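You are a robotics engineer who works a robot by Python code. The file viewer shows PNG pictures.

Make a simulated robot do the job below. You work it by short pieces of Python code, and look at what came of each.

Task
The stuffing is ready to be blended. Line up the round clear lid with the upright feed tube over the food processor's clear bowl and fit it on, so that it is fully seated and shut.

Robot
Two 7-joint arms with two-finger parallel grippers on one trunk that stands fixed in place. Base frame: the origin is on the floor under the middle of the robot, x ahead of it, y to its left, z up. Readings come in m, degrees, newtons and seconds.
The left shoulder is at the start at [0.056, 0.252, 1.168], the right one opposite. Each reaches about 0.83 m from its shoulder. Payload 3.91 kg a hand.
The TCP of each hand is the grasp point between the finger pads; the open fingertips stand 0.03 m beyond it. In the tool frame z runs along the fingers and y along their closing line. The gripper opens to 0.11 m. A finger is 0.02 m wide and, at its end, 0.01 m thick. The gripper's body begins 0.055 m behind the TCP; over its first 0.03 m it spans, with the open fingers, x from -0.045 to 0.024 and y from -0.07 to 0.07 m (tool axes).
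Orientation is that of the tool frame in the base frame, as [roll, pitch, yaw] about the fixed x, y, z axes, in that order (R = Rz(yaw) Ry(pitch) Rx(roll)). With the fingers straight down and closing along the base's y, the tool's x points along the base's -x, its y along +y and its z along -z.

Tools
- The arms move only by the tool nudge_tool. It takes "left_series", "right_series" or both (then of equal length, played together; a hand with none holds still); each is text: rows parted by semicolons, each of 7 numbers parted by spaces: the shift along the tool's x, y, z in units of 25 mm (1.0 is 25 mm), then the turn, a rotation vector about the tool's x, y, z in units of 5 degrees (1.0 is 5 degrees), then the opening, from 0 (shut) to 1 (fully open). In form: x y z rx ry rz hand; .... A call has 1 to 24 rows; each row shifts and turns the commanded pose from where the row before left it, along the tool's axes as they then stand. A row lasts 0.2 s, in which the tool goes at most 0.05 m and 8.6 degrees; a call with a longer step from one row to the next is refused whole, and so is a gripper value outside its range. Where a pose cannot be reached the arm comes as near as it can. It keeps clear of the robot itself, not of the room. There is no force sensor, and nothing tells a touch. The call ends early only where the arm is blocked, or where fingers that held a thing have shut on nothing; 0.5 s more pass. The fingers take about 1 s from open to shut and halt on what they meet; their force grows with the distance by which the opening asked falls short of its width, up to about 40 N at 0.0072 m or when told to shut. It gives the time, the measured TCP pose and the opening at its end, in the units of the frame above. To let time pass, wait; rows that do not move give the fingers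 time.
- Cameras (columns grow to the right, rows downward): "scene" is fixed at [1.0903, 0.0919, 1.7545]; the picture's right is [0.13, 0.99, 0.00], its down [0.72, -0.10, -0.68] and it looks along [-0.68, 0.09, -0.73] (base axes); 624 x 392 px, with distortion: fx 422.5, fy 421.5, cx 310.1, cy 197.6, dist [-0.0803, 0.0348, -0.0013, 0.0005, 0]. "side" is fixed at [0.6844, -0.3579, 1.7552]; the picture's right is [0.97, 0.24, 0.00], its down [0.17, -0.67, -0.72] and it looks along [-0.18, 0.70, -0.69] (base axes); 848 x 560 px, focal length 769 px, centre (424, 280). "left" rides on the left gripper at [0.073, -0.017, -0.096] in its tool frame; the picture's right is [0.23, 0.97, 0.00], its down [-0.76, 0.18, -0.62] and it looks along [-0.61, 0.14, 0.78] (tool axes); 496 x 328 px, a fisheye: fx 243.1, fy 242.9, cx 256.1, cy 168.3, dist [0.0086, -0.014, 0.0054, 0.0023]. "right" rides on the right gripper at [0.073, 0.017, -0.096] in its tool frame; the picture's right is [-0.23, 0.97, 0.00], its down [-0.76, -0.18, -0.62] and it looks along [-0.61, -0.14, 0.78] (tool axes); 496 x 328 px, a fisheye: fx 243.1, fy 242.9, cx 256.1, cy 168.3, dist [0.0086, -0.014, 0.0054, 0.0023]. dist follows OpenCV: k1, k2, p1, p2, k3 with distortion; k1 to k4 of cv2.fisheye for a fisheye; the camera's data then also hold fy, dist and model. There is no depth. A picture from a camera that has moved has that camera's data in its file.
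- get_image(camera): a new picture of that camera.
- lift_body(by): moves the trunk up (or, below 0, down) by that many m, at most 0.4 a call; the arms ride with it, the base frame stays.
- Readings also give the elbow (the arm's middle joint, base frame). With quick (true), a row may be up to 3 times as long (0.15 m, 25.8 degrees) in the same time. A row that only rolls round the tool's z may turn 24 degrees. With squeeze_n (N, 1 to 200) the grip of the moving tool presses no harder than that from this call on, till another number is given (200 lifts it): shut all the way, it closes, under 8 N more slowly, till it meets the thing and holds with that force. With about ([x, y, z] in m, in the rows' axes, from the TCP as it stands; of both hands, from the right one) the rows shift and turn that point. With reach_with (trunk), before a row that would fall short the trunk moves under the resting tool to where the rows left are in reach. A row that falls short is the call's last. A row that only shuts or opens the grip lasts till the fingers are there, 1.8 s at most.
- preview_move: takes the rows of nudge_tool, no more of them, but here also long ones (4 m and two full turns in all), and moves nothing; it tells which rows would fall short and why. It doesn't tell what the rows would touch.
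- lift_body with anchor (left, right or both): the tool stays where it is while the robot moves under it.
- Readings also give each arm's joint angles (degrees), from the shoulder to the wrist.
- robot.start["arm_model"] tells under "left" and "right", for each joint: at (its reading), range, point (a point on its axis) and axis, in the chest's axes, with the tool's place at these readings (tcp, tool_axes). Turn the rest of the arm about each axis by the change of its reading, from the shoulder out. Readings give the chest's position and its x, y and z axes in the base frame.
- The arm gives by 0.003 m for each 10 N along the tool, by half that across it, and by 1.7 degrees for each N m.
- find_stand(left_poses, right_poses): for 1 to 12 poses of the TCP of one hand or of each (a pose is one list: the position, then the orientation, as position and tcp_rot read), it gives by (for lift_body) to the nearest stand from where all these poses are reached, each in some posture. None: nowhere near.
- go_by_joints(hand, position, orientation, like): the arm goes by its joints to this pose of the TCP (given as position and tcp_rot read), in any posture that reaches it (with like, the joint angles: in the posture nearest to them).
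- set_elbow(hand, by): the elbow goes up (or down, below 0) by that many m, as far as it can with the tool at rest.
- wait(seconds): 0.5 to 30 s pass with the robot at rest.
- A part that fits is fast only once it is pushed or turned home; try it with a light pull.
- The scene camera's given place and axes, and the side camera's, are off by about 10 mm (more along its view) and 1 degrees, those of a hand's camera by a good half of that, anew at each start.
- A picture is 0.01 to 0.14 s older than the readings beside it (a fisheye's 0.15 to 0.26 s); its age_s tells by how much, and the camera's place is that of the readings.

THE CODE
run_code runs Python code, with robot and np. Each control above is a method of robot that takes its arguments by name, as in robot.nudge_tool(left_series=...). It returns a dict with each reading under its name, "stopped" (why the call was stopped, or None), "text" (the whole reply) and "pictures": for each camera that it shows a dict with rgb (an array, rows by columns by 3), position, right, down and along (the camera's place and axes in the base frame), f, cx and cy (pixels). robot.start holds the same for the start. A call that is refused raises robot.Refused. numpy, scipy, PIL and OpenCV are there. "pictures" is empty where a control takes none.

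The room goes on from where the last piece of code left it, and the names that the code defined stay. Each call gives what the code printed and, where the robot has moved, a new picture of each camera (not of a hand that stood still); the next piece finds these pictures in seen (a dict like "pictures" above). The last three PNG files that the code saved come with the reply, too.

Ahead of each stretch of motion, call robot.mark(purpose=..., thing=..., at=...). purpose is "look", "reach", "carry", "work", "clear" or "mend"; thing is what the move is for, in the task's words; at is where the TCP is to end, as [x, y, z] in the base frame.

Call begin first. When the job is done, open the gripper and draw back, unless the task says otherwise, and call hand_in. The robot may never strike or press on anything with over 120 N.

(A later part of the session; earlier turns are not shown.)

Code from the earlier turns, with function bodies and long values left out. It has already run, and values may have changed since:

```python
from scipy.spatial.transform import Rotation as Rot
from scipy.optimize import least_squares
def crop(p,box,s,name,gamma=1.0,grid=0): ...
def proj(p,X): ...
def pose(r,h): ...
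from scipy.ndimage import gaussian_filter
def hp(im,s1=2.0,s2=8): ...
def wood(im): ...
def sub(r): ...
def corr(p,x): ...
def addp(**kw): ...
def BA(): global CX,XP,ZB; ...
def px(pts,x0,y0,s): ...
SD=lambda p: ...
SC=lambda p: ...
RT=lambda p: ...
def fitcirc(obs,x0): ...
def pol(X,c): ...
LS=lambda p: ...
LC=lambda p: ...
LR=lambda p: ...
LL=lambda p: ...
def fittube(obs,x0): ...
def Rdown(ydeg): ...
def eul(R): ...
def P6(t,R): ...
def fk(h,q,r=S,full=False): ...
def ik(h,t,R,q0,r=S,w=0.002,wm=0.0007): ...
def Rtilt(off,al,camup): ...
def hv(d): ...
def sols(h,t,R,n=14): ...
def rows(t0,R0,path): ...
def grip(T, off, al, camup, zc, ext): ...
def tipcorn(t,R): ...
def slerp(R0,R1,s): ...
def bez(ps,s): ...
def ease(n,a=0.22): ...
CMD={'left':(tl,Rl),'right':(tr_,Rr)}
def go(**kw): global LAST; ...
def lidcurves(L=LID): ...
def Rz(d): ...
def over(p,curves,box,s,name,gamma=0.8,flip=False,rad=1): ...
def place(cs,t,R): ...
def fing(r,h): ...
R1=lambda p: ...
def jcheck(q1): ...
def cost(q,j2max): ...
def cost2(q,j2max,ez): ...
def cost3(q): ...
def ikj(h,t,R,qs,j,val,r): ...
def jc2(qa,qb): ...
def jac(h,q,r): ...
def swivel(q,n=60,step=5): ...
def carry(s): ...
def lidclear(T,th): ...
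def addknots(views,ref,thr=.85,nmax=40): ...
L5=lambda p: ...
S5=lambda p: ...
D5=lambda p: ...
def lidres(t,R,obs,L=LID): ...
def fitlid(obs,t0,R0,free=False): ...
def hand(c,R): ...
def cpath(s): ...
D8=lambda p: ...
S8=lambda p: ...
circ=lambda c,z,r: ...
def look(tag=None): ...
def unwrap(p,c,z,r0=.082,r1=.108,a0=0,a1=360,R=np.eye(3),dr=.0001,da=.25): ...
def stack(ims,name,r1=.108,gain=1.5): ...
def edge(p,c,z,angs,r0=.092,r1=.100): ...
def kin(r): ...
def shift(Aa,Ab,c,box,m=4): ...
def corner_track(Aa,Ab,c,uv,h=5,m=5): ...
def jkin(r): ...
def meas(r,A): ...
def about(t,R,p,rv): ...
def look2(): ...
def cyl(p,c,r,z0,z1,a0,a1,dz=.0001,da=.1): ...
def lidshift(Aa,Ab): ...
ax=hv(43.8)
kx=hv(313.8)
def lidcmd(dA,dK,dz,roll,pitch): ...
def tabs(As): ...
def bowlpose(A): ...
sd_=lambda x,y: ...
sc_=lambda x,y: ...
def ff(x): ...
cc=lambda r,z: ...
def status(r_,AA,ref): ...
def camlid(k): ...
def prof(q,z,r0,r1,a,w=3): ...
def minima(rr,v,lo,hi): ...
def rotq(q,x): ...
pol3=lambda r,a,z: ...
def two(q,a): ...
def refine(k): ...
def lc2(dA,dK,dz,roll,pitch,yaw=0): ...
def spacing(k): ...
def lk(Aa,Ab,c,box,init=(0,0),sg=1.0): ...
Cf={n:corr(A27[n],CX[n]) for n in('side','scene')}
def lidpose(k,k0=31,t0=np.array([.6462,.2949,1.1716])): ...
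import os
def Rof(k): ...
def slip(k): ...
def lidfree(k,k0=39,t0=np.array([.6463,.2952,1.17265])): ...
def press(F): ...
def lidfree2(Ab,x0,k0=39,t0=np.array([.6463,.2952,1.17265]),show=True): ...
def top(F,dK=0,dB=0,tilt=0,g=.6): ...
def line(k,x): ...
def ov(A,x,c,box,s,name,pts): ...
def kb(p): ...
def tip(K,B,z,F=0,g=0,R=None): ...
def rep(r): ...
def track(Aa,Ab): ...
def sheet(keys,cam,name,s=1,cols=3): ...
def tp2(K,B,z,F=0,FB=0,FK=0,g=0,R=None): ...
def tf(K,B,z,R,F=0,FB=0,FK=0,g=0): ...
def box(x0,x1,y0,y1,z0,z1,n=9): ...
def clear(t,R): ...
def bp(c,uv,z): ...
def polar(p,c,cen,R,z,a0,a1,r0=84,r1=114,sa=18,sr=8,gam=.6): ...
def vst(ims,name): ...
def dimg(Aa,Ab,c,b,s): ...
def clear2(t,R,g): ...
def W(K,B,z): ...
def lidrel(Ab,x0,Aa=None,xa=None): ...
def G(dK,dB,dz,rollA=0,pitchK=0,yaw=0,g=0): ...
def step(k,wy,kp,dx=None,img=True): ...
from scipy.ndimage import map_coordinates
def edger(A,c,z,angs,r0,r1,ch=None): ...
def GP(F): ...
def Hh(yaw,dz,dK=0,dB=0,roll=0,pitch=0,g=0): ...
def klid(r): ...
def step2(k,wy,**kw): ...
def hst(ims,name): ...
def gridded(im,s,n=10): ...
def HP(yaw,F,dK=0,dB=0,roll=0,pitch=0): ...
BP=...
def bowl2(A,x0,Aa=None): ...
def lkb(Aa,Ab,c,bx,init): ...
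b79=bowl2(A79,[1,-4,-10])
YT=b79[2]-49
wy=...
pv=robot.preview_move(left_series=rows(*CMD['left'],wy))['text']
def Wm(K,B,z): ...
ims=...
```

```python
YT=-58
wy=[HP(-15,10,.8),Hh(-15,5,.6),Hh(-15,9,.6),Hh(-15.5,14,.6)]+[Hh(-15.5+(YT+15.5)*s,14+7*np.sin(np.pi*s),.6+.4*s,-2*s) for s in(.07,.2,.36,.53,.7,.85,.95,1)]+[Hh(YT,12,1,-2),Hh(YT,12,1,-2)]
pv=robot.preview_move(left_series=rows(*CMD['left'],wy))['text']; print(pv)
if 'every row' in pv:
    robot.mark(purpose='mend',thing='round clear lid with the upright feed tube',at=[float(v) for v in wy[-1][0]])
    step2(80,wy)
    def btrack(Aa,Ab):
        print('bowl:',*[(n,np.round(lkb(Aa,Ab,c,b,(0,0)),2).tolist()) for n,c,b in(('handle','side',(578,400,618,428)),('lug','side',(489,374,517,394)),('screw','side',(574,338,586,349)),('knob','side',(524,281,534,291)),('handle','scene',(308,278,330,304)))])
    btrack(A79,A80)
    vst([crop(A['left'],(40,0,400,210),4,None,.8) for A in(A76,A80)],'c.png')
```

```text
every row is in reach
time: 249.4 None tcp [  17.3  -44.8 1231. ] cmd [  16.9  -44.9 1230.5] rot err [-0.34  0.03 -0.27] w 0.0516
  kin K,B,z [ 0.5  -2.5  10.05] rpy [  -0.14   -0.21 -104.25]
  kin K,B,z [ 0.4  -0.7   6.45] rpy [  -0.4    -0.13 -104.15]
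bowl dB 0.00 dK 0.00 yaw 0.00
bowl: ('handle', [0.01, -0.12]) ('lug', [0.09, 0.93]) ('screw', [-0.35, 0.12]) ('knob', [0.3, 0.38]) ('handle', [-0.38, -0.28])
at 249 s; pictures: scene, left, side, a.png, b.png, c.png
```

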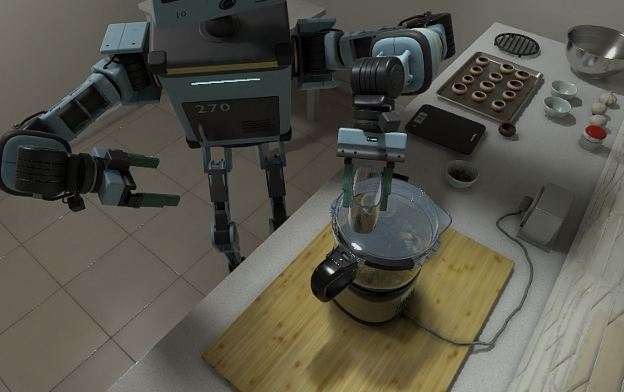

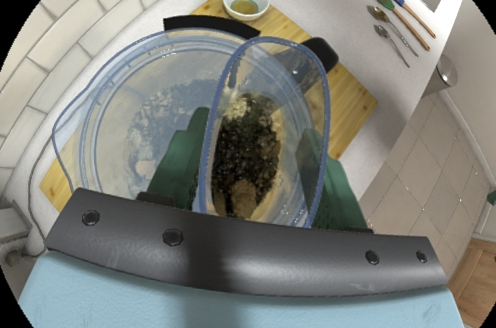

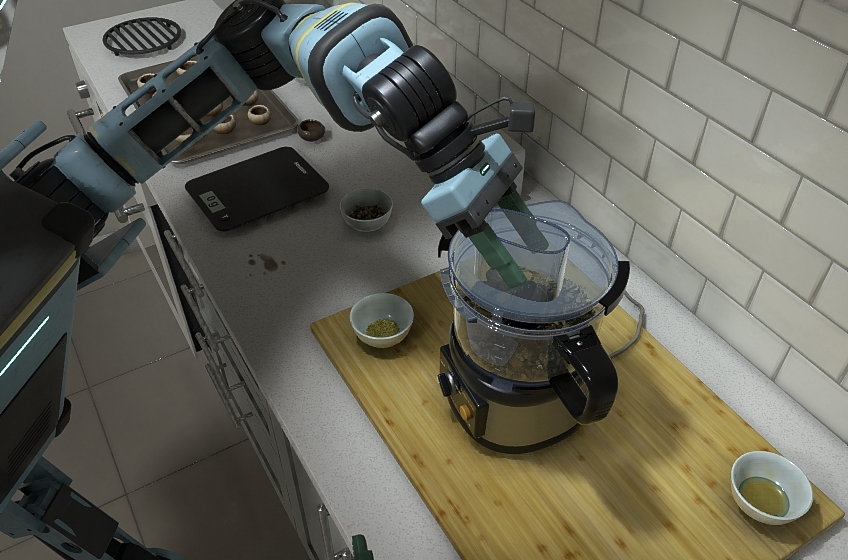

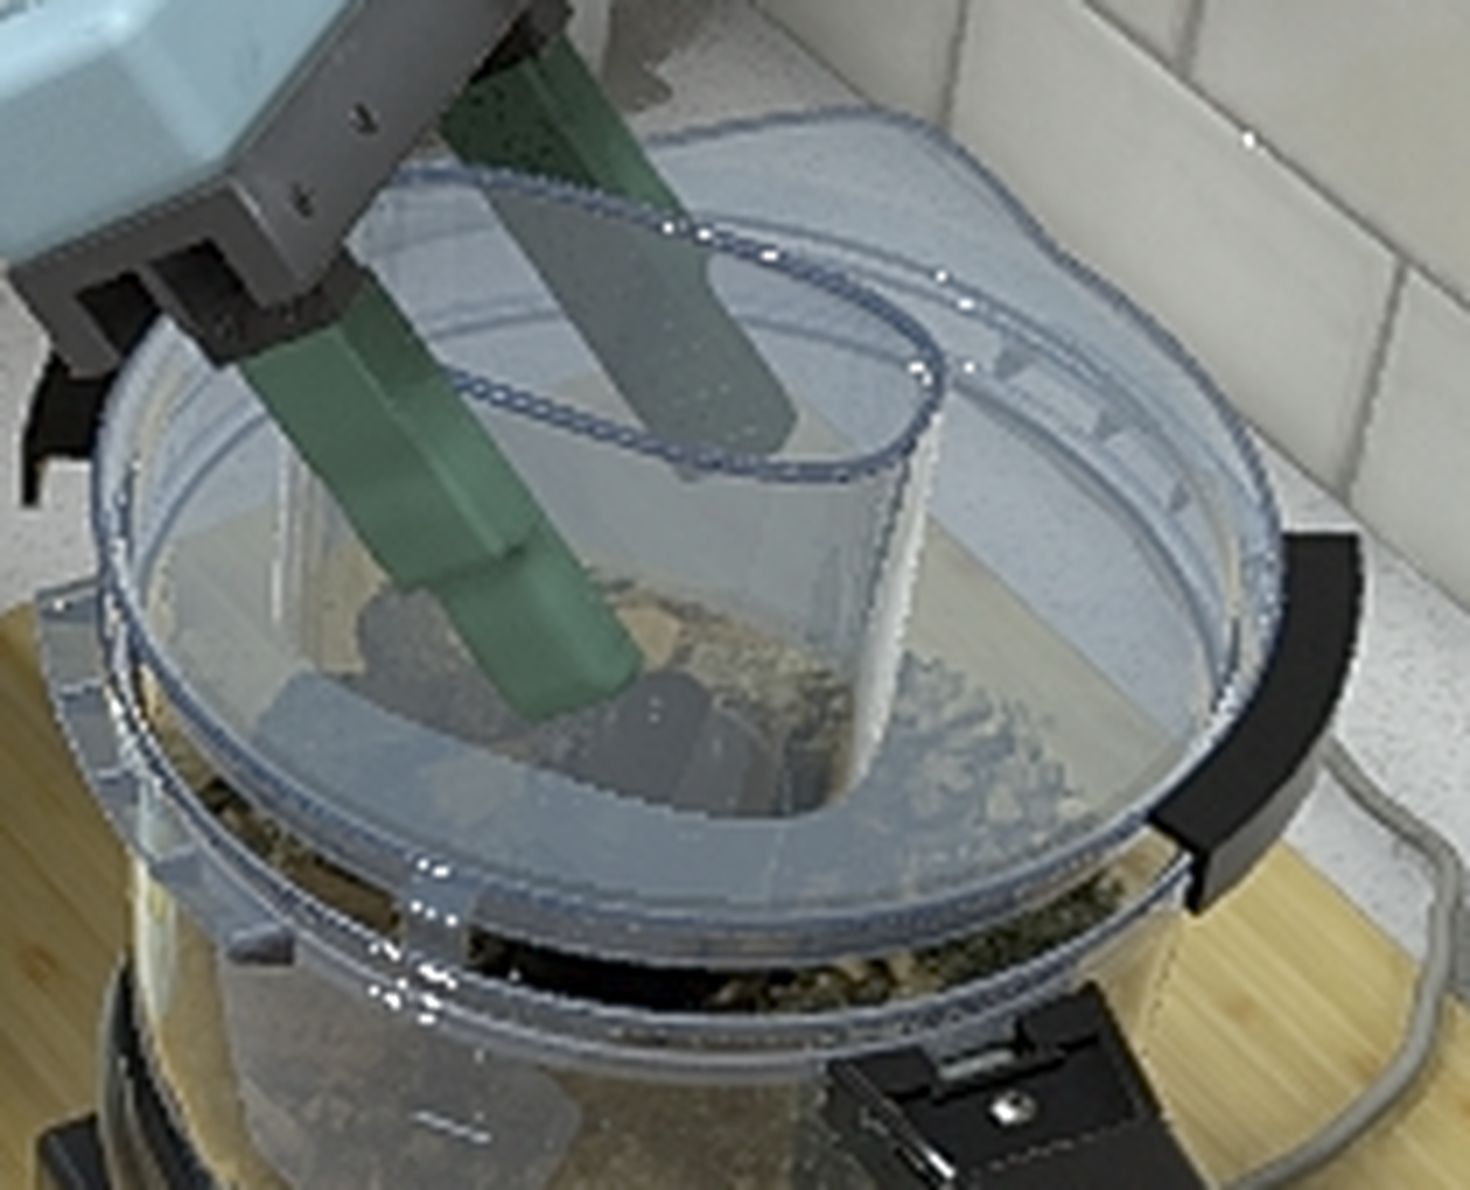

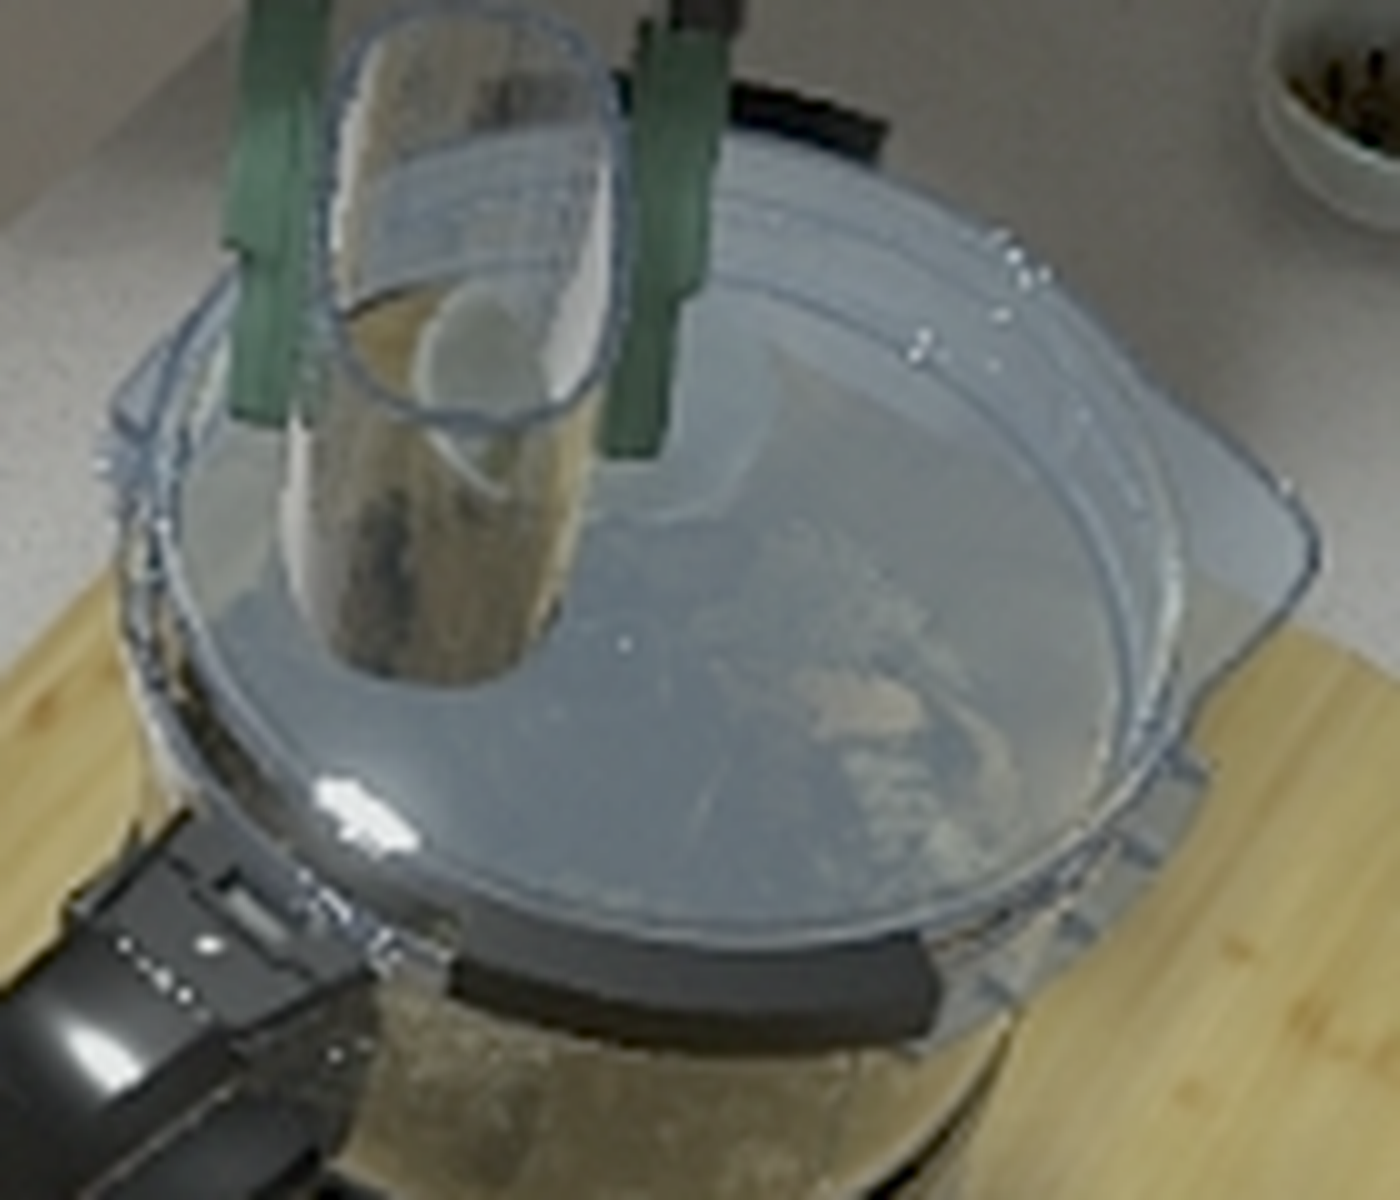

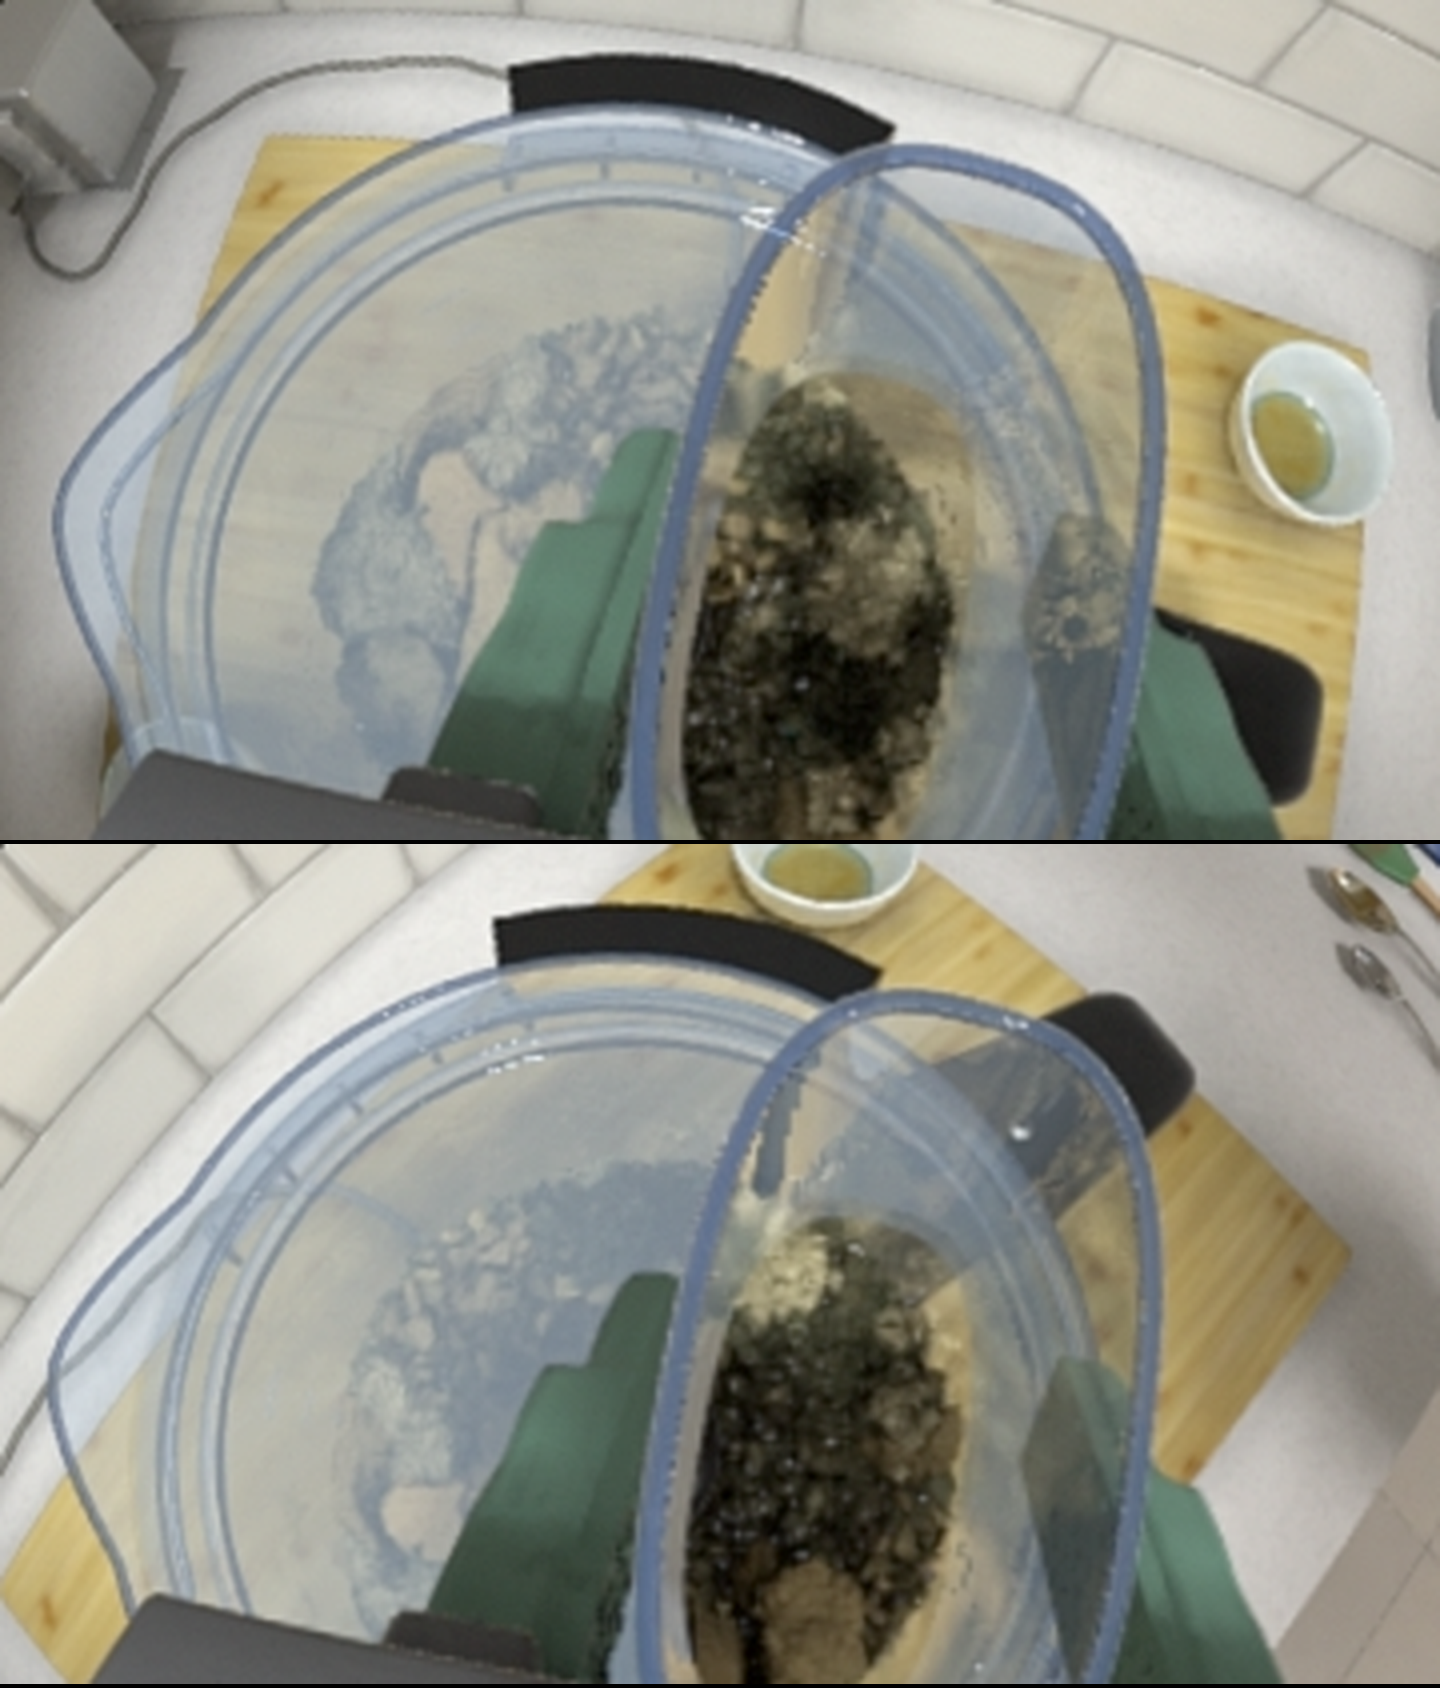

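```python
import inspect
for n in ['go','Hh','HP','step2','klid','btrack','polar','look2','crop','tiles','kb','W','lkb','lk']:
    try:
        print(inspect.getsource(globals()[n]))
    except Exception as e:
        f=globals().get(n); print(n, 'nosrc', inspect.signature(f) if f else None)
print(type(A80), A80.keys() if hasattr(A80,'keys') else None)
from PIL import Image
for c in ['scene','side','left']:
    p=robot.get_image(camera=c)['pictures'][c]
    im=Image.fromarray(p['rgb']); im=im.resize((im.width*2,im.height*2),Image.LANCZOS); im.save(f'/tmp/now_{c}.png')
```

```text
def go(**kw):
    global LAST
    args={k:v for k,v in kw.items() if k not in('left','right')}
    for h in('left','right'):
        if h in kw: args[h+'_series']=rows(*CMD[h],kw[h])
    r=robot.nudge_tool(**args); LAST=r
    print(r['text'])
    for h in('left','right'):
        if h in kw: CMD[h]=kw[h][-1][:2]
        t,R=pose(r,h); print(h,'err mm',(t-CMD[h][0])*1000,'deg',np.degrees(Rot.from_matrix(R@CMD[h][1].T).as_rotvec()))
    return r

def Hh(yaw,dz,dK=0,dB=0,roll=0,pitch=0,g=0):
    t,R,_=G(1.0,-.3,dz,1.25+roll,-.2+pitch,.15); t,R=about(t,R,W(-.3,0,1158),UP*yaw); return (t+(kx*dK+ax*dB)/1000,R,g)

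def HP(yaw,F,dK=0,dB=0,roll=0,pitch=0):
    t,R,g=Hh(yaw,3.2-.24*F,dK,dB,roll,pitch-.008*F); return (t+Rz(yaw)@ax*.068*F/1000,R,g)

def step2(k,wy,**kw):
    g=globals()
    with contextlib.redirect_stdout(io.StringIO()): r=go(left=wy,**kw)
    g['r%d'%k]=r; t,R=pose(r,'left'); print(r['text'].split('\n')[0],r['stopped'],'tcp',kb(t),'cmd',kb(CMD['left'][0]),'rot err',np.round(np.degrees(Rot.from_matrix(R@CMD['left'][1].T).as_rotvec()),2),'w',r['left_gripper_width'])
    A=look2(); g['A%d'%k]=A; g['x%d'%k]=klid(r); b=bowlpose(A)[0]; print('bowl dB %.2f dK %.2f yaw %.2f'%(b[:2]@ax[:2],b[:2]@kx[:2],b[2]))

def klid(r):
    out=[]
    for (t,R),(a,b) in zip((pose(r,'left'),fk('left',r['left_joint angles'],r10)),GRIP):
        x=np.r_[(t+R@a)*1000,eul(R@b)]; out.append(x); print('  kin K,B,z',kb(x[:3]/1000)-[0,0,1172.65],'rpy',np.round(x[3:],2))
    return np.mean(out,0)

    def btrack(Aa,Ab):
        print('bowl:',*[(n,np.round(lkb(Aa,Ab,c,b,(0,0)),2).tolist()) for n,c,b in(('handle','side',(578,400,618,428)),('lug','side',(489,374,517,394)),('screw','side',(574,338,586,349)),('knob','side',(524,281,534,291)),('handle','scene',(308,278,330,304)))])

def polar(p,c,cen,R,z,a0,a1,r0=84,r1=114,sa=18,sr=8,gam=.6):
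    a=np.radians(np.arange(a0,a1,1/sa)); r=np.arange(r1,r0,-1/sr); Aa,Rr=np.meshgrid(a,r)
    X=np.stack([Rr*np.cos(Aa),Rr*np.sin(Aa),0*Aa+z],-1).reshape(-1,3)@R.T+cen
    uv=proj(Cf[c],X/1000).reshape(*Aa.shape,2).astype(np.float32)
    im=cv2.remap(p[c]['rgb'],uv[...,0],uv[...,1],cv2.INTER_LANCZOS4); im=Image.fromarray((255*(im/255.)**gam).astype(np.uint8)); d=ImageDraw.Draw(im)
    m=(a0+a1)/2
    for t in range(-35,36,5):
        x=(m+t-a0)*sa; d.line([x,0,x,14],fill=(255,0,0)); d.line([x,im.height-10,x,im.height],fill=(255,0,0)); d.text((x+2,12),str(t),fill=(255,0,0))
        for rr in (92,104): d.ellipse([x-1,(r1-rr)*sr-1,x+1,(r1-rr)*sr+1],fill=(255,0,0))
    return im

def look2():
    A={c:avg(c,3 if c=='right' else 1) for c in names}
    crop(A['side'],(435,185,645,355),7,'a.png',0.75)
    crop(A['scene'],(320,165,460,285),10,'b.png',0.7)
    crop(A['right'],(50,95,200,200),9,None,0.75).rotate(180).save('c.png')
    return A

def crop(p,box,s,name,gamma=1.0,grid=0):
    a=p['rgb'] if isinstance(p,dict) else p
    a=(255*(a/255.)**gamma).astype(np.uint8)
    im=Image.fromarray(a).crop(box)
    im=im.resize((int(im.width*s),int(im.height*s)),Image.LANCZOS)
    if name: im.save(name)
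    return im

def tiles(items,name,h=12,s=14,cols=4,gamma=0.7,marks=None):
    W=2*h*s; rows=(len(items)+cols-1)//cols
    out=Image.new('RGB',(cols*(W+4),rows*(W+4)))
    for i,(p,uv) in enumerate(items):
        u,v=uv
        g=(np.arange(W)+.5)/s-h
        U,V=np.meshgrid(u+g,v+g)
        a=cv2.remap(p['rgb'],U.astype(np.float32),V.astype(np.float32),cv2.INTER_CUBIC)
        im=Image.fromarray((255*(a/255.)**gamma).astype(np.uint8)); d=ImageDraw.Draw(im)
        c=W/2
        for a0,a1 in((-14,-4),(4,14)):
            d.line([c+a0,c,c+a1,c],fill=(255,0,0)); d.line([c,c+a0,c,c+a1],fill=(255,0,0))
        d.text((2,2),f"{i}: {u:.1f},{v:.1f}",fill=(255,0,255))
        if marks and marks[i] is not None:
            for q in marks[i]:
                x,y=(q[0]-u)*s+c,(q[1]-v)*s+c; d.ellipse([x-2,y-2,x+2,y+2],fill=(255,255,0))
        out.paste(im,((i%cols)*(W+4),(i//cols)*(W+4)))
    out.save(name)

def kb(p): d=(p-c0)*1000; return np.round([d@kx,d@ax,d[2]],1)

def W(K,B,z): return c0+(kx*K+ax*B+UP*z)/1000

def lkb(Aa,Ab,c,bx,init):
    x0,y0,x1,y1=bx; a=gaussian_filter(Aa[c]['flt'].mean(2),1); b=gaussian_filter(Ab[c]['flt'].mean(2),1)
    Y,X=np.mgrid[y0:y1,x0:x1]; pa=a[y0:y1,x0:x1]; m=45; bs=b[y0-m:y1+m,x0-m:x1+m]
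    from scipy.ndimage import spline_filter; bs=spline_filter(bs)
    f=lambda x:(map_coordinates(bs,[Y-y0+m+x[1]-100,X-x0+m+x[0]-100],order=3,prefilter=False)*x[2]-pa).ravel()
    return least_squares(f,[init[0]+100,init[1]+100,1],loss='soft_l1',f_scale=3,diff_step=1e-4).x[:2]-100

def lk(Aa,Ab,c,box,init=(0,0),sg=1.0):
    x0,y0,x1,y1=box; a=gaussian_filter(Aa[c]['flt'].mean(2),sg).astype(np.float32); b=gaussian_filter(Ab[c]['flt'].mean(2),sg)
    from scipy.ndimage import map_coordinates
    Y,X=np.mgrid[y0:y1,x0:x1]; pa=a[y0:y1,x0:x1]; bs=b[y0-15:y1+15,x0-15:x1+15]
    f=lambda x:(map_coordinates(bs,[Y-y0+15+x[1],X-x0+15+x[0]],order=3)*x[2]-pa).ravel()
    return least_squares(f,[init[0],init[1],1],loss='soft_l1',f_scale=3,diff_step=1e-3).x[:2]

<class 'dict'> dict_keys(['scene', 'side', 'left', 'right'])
at 249 s; pictures: now_scene.png, now_side.png, now_left.png
```

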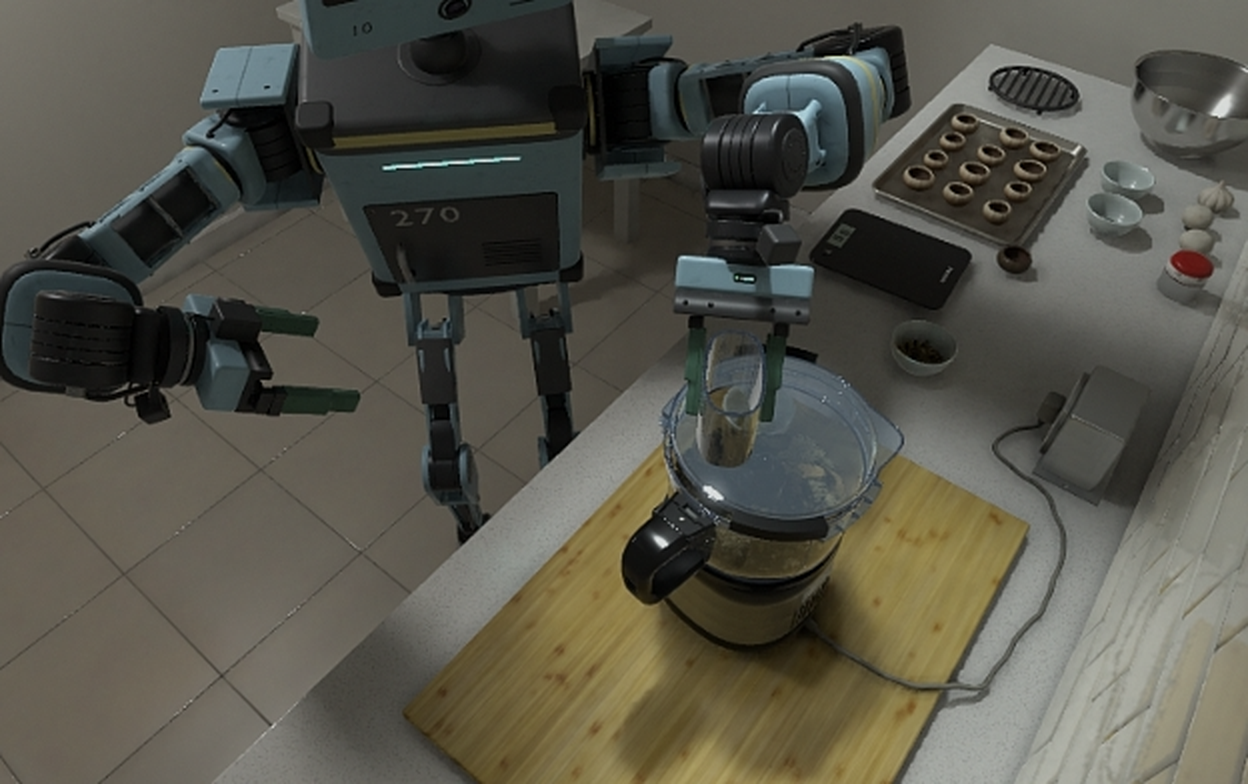

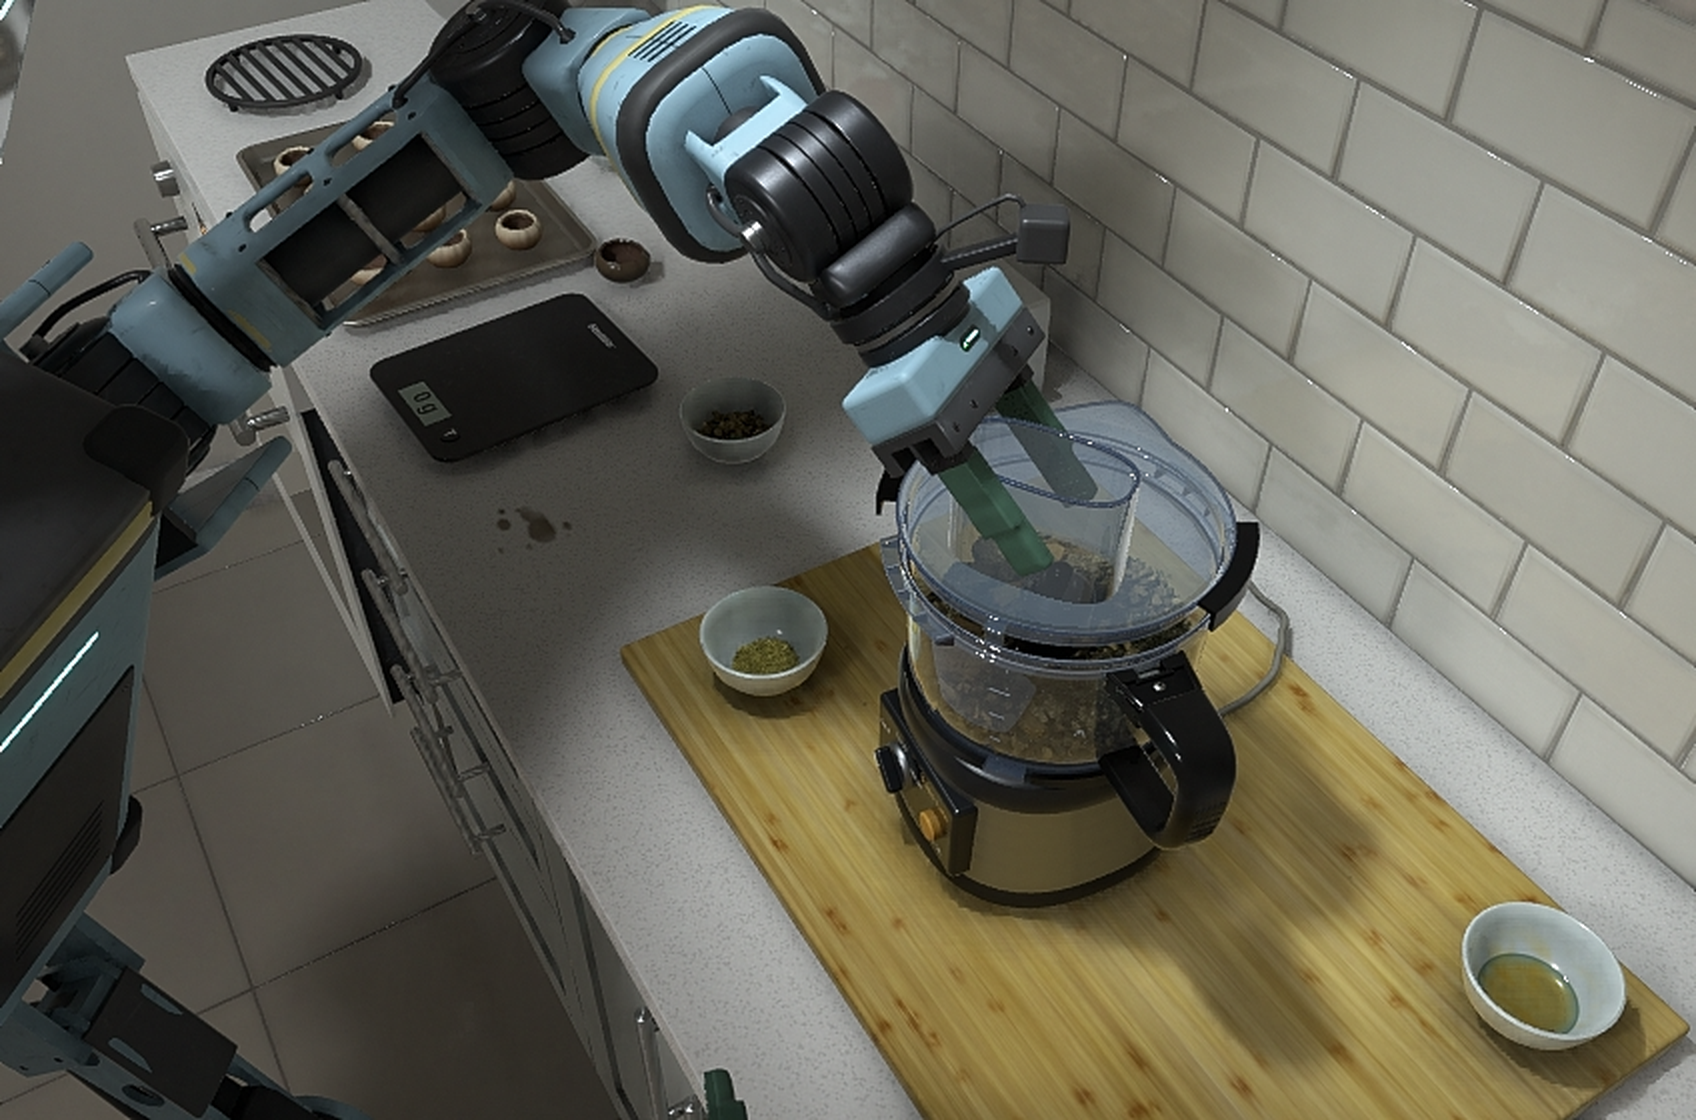

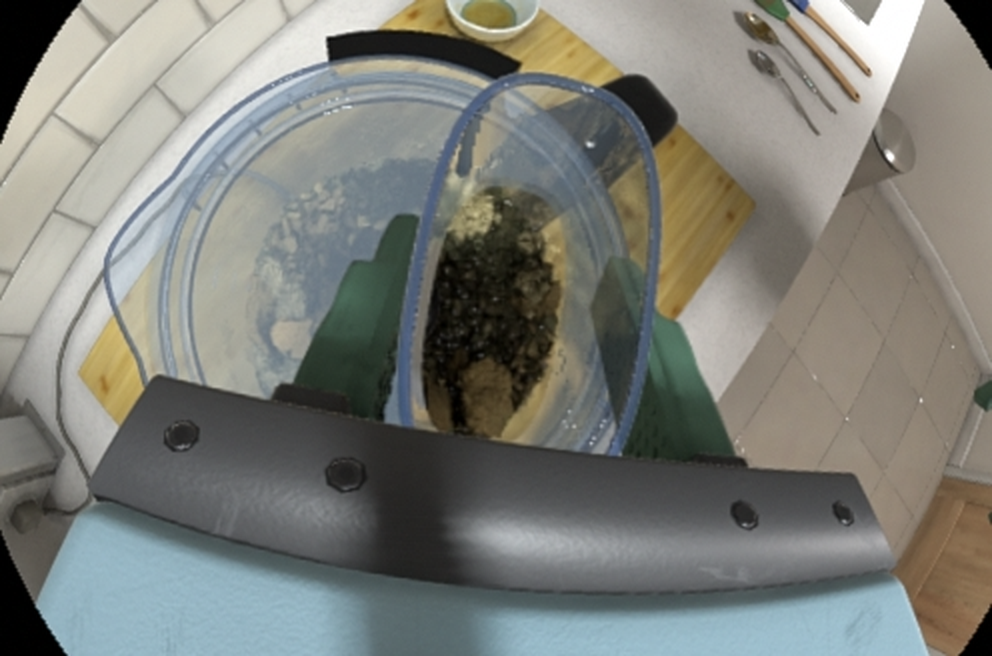

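```python
for k in (76,77,78,79,80):
    print(k, np.round(globals()['x%d'%k],2), kb(globals()['x%d'%k][:3]/1000))
hst([crop(A79['side'],(430,185,640,355),4.5,None,.75),crop(A80['side'],(430,185,640,355),4.5,None,.75)]).save('a.png')
hst([crop(A79['scene'],(320,165,460,285),7,None,.7),crop(A80['scene'],(320,165,460,285),7,None,.7)]).save('b.png')
hst([crop(A79['right'],(50,95,200,200),6,None,.7).rotate(180),crop(A80['right'],(50,95,200,200),6,None,.7).rotate(180)]).save('c.png')
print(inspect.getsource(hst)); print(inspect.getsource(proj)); print(Cf.keys())
```

```text
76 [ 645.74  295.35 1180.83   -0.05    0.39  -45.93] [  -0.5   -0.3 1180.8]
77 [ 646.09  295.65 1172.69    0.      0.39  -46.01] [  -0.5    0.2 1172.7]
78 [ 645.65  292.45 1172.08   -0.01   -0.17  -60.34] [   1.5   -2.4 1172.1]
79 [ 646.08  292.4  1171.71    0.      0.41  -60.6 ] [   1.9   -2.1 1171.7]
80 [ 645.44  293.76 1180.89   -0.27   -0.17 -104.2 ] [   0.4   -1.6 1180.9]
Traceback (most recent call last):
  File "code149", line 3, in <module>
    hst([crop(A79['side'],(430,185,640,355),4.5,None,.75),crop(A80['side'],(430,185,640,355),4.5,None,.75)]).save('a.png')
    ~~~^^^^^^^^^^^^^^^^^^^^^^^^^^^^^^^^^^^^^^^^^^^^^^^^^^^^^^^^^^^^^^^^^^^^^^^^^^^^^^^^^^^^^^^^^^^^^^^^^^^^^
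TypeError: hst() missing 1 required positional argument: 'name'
at 249 s; pictures: none, as the robot has not moved
```

```python
hst([crop(A79['side'],(430,185,640,355),4.5,None,.75),crop(A80['side'],(430,185,640,355),4.5,None,.75)],'a.png')
hst([crop(A79['scene'],(320,165,460,285),7,None,.7),crop(A80['scene'],(320,165,460,285),7,None,.7)],'b.png')
hst([crop(A79['right'],(50,95,200,200),6,None,.7).rotate(180),crop(A80['right'],(50,95,200,200),6,None,.7).rotate(180)],'c.png')
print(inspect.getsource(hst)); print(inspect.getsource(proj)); print(Cf.keys())
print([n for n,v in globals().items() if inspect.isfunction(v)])
```

```text
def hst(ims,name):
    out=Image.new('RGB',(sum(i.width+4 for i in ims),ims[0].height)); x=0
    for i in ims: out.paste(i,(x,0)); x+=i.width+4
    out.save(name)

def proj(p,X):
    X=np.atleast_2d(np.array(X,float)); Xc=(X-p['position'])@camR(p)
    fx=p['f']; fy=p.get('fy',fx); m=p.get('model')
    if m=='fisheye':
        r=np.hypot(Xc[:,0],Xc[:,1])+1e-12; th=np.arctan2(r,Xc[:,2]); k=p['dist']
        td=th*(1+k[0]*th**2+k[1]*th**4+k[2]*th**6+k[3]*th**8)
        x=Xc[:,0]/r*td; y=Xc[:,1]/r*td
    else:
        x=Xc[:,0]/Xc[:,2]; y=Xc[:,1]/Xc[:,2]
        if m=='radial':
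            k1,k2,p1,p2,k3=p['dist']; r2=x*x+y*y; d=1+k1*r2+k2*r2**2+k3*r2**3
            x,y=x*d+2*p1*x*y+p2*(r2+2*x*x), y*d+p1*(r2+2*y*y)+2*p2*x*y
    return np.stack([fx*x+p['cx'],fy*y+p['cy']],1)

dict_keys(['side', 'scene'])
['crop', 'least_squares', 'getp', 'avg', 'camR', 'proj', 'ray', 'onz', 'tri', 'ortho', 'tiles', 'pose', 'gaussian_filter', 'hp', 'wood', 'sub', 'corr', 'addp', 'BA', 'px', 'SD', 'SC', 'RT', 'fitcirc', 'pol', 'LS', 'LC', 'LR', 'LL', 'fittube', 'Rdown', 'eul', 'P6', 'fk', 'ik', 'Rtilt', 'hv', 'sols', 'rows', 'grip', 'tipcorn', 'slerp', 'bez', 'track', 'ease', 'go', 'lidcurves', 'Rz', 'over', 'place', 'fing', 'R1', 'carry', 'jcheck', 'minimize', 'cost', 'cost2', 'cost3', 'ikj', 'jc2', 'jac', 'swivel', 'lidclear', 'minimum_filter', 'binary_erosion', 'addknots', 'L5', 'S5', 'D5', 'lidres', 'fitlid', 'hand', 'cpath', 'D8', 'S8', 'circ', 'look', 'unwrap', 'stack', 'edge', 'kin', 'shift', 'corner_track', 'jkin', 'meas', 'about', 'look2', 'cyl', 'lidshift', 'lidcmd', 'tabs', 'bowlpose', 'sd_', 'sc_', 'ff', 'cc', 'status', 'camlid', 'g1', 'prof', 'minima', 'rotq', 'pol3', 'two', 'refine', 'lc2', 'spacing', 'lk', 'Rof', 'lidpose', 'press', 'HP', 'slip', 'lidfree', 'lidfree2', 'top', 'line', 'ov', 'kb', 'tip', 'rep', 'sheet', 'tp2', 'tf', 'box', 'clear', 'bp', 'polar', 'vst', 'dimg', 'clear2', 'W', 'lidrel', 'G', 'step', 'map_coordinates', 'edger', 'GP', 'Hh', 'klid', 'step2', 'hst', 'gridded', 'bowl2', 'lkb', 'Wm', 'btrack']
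at 249 s; pictures: a.png, b.png, c.png
```

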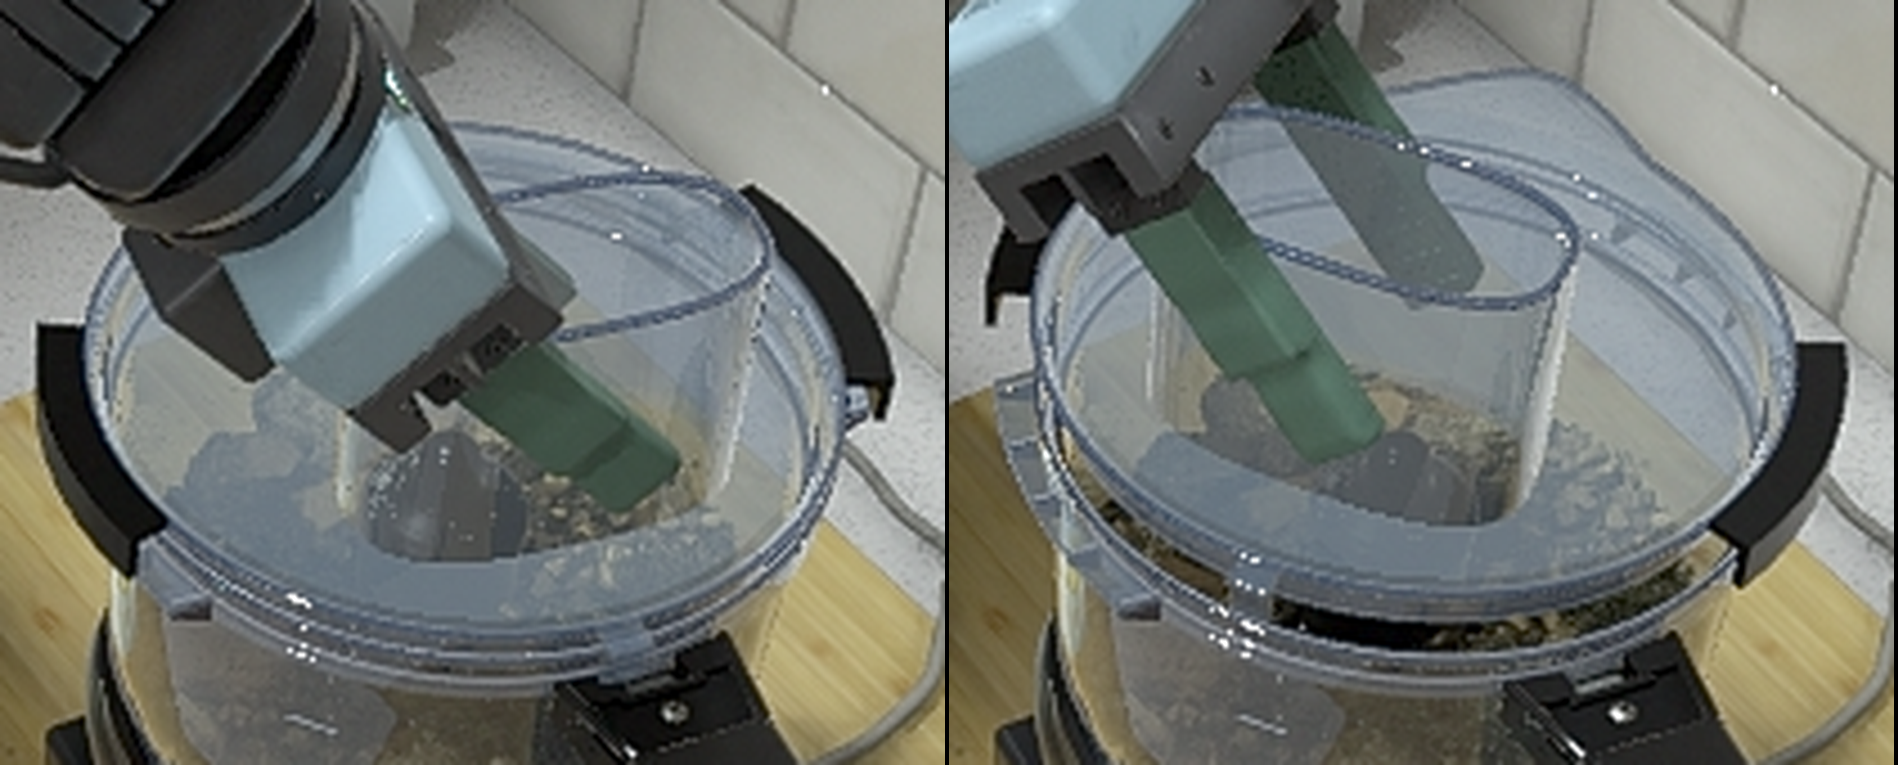

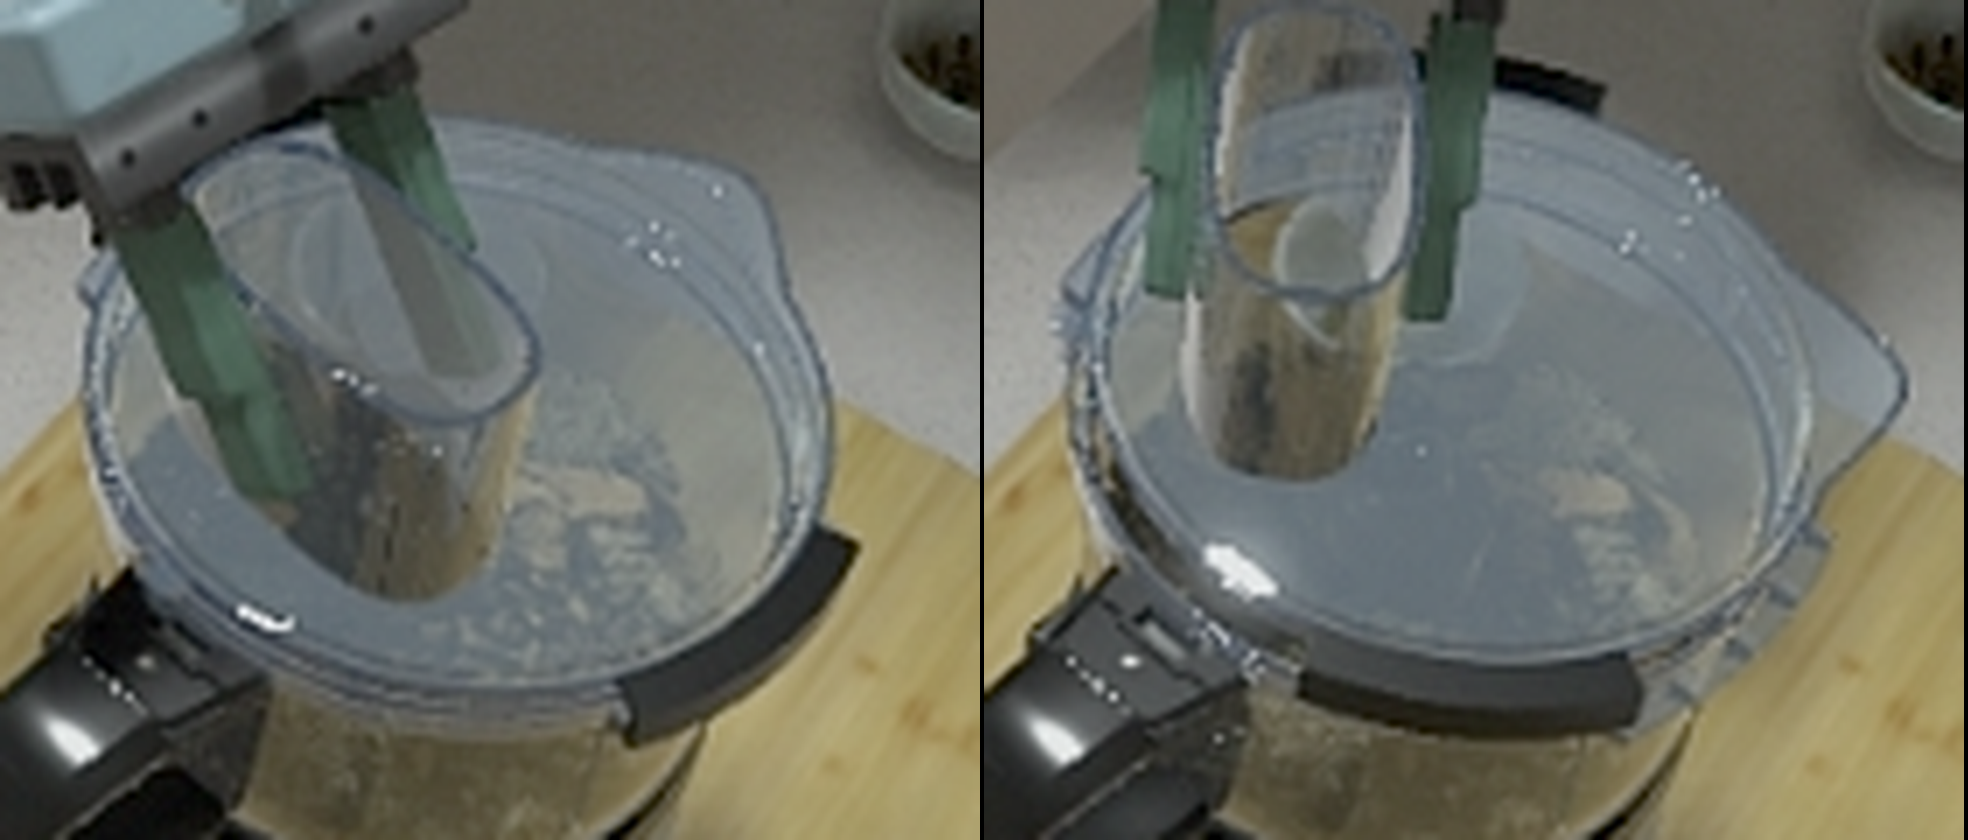

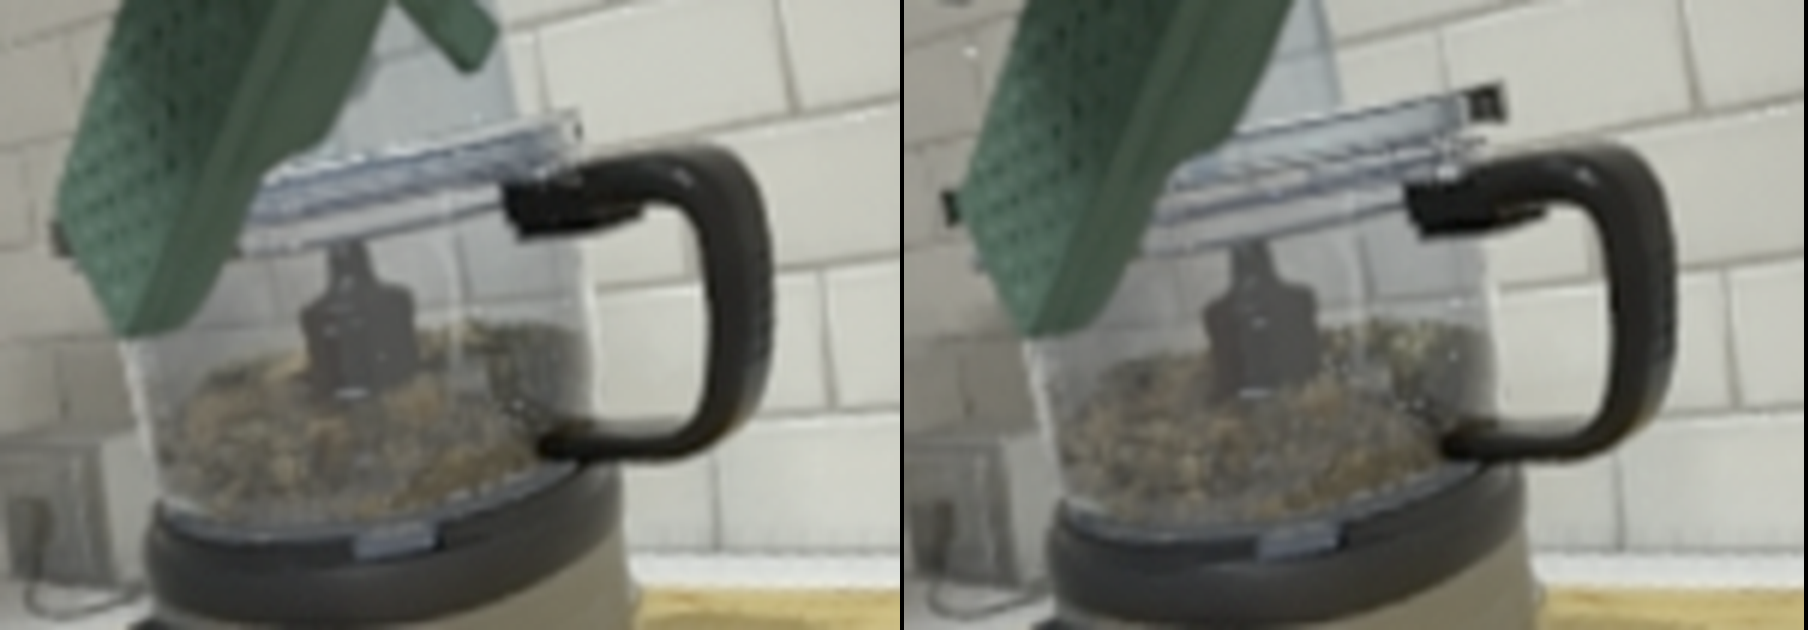

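```python
def Rl_(y,r=0,p=0): return Rot.from_euler('xyz',[r,p,y],degrees=True).as_matrix()
def views(A,K,B,z,y,r=0,p=0.4):
    cen=Wm(K,B,z); R=Rl_(y,r,p)
    return [polar(A,c,cen,R,0,a-40,a+40,sa=11) for c,a in(('side',90),('scene',90),('side',-90),('scene',-90))]
v1=views(A79,.8,-4.3,1172.65,-59.05); v2=views(A80,-.7,-2.3,1182,-102.7)
vst(v1,'a.png'); vst(v2,'b.png')
hst([Image.open('a.png'),Image.open('b.png')],'c.png')
```

```text
at 249 s; pictures: a.png, b.png, c.png
```

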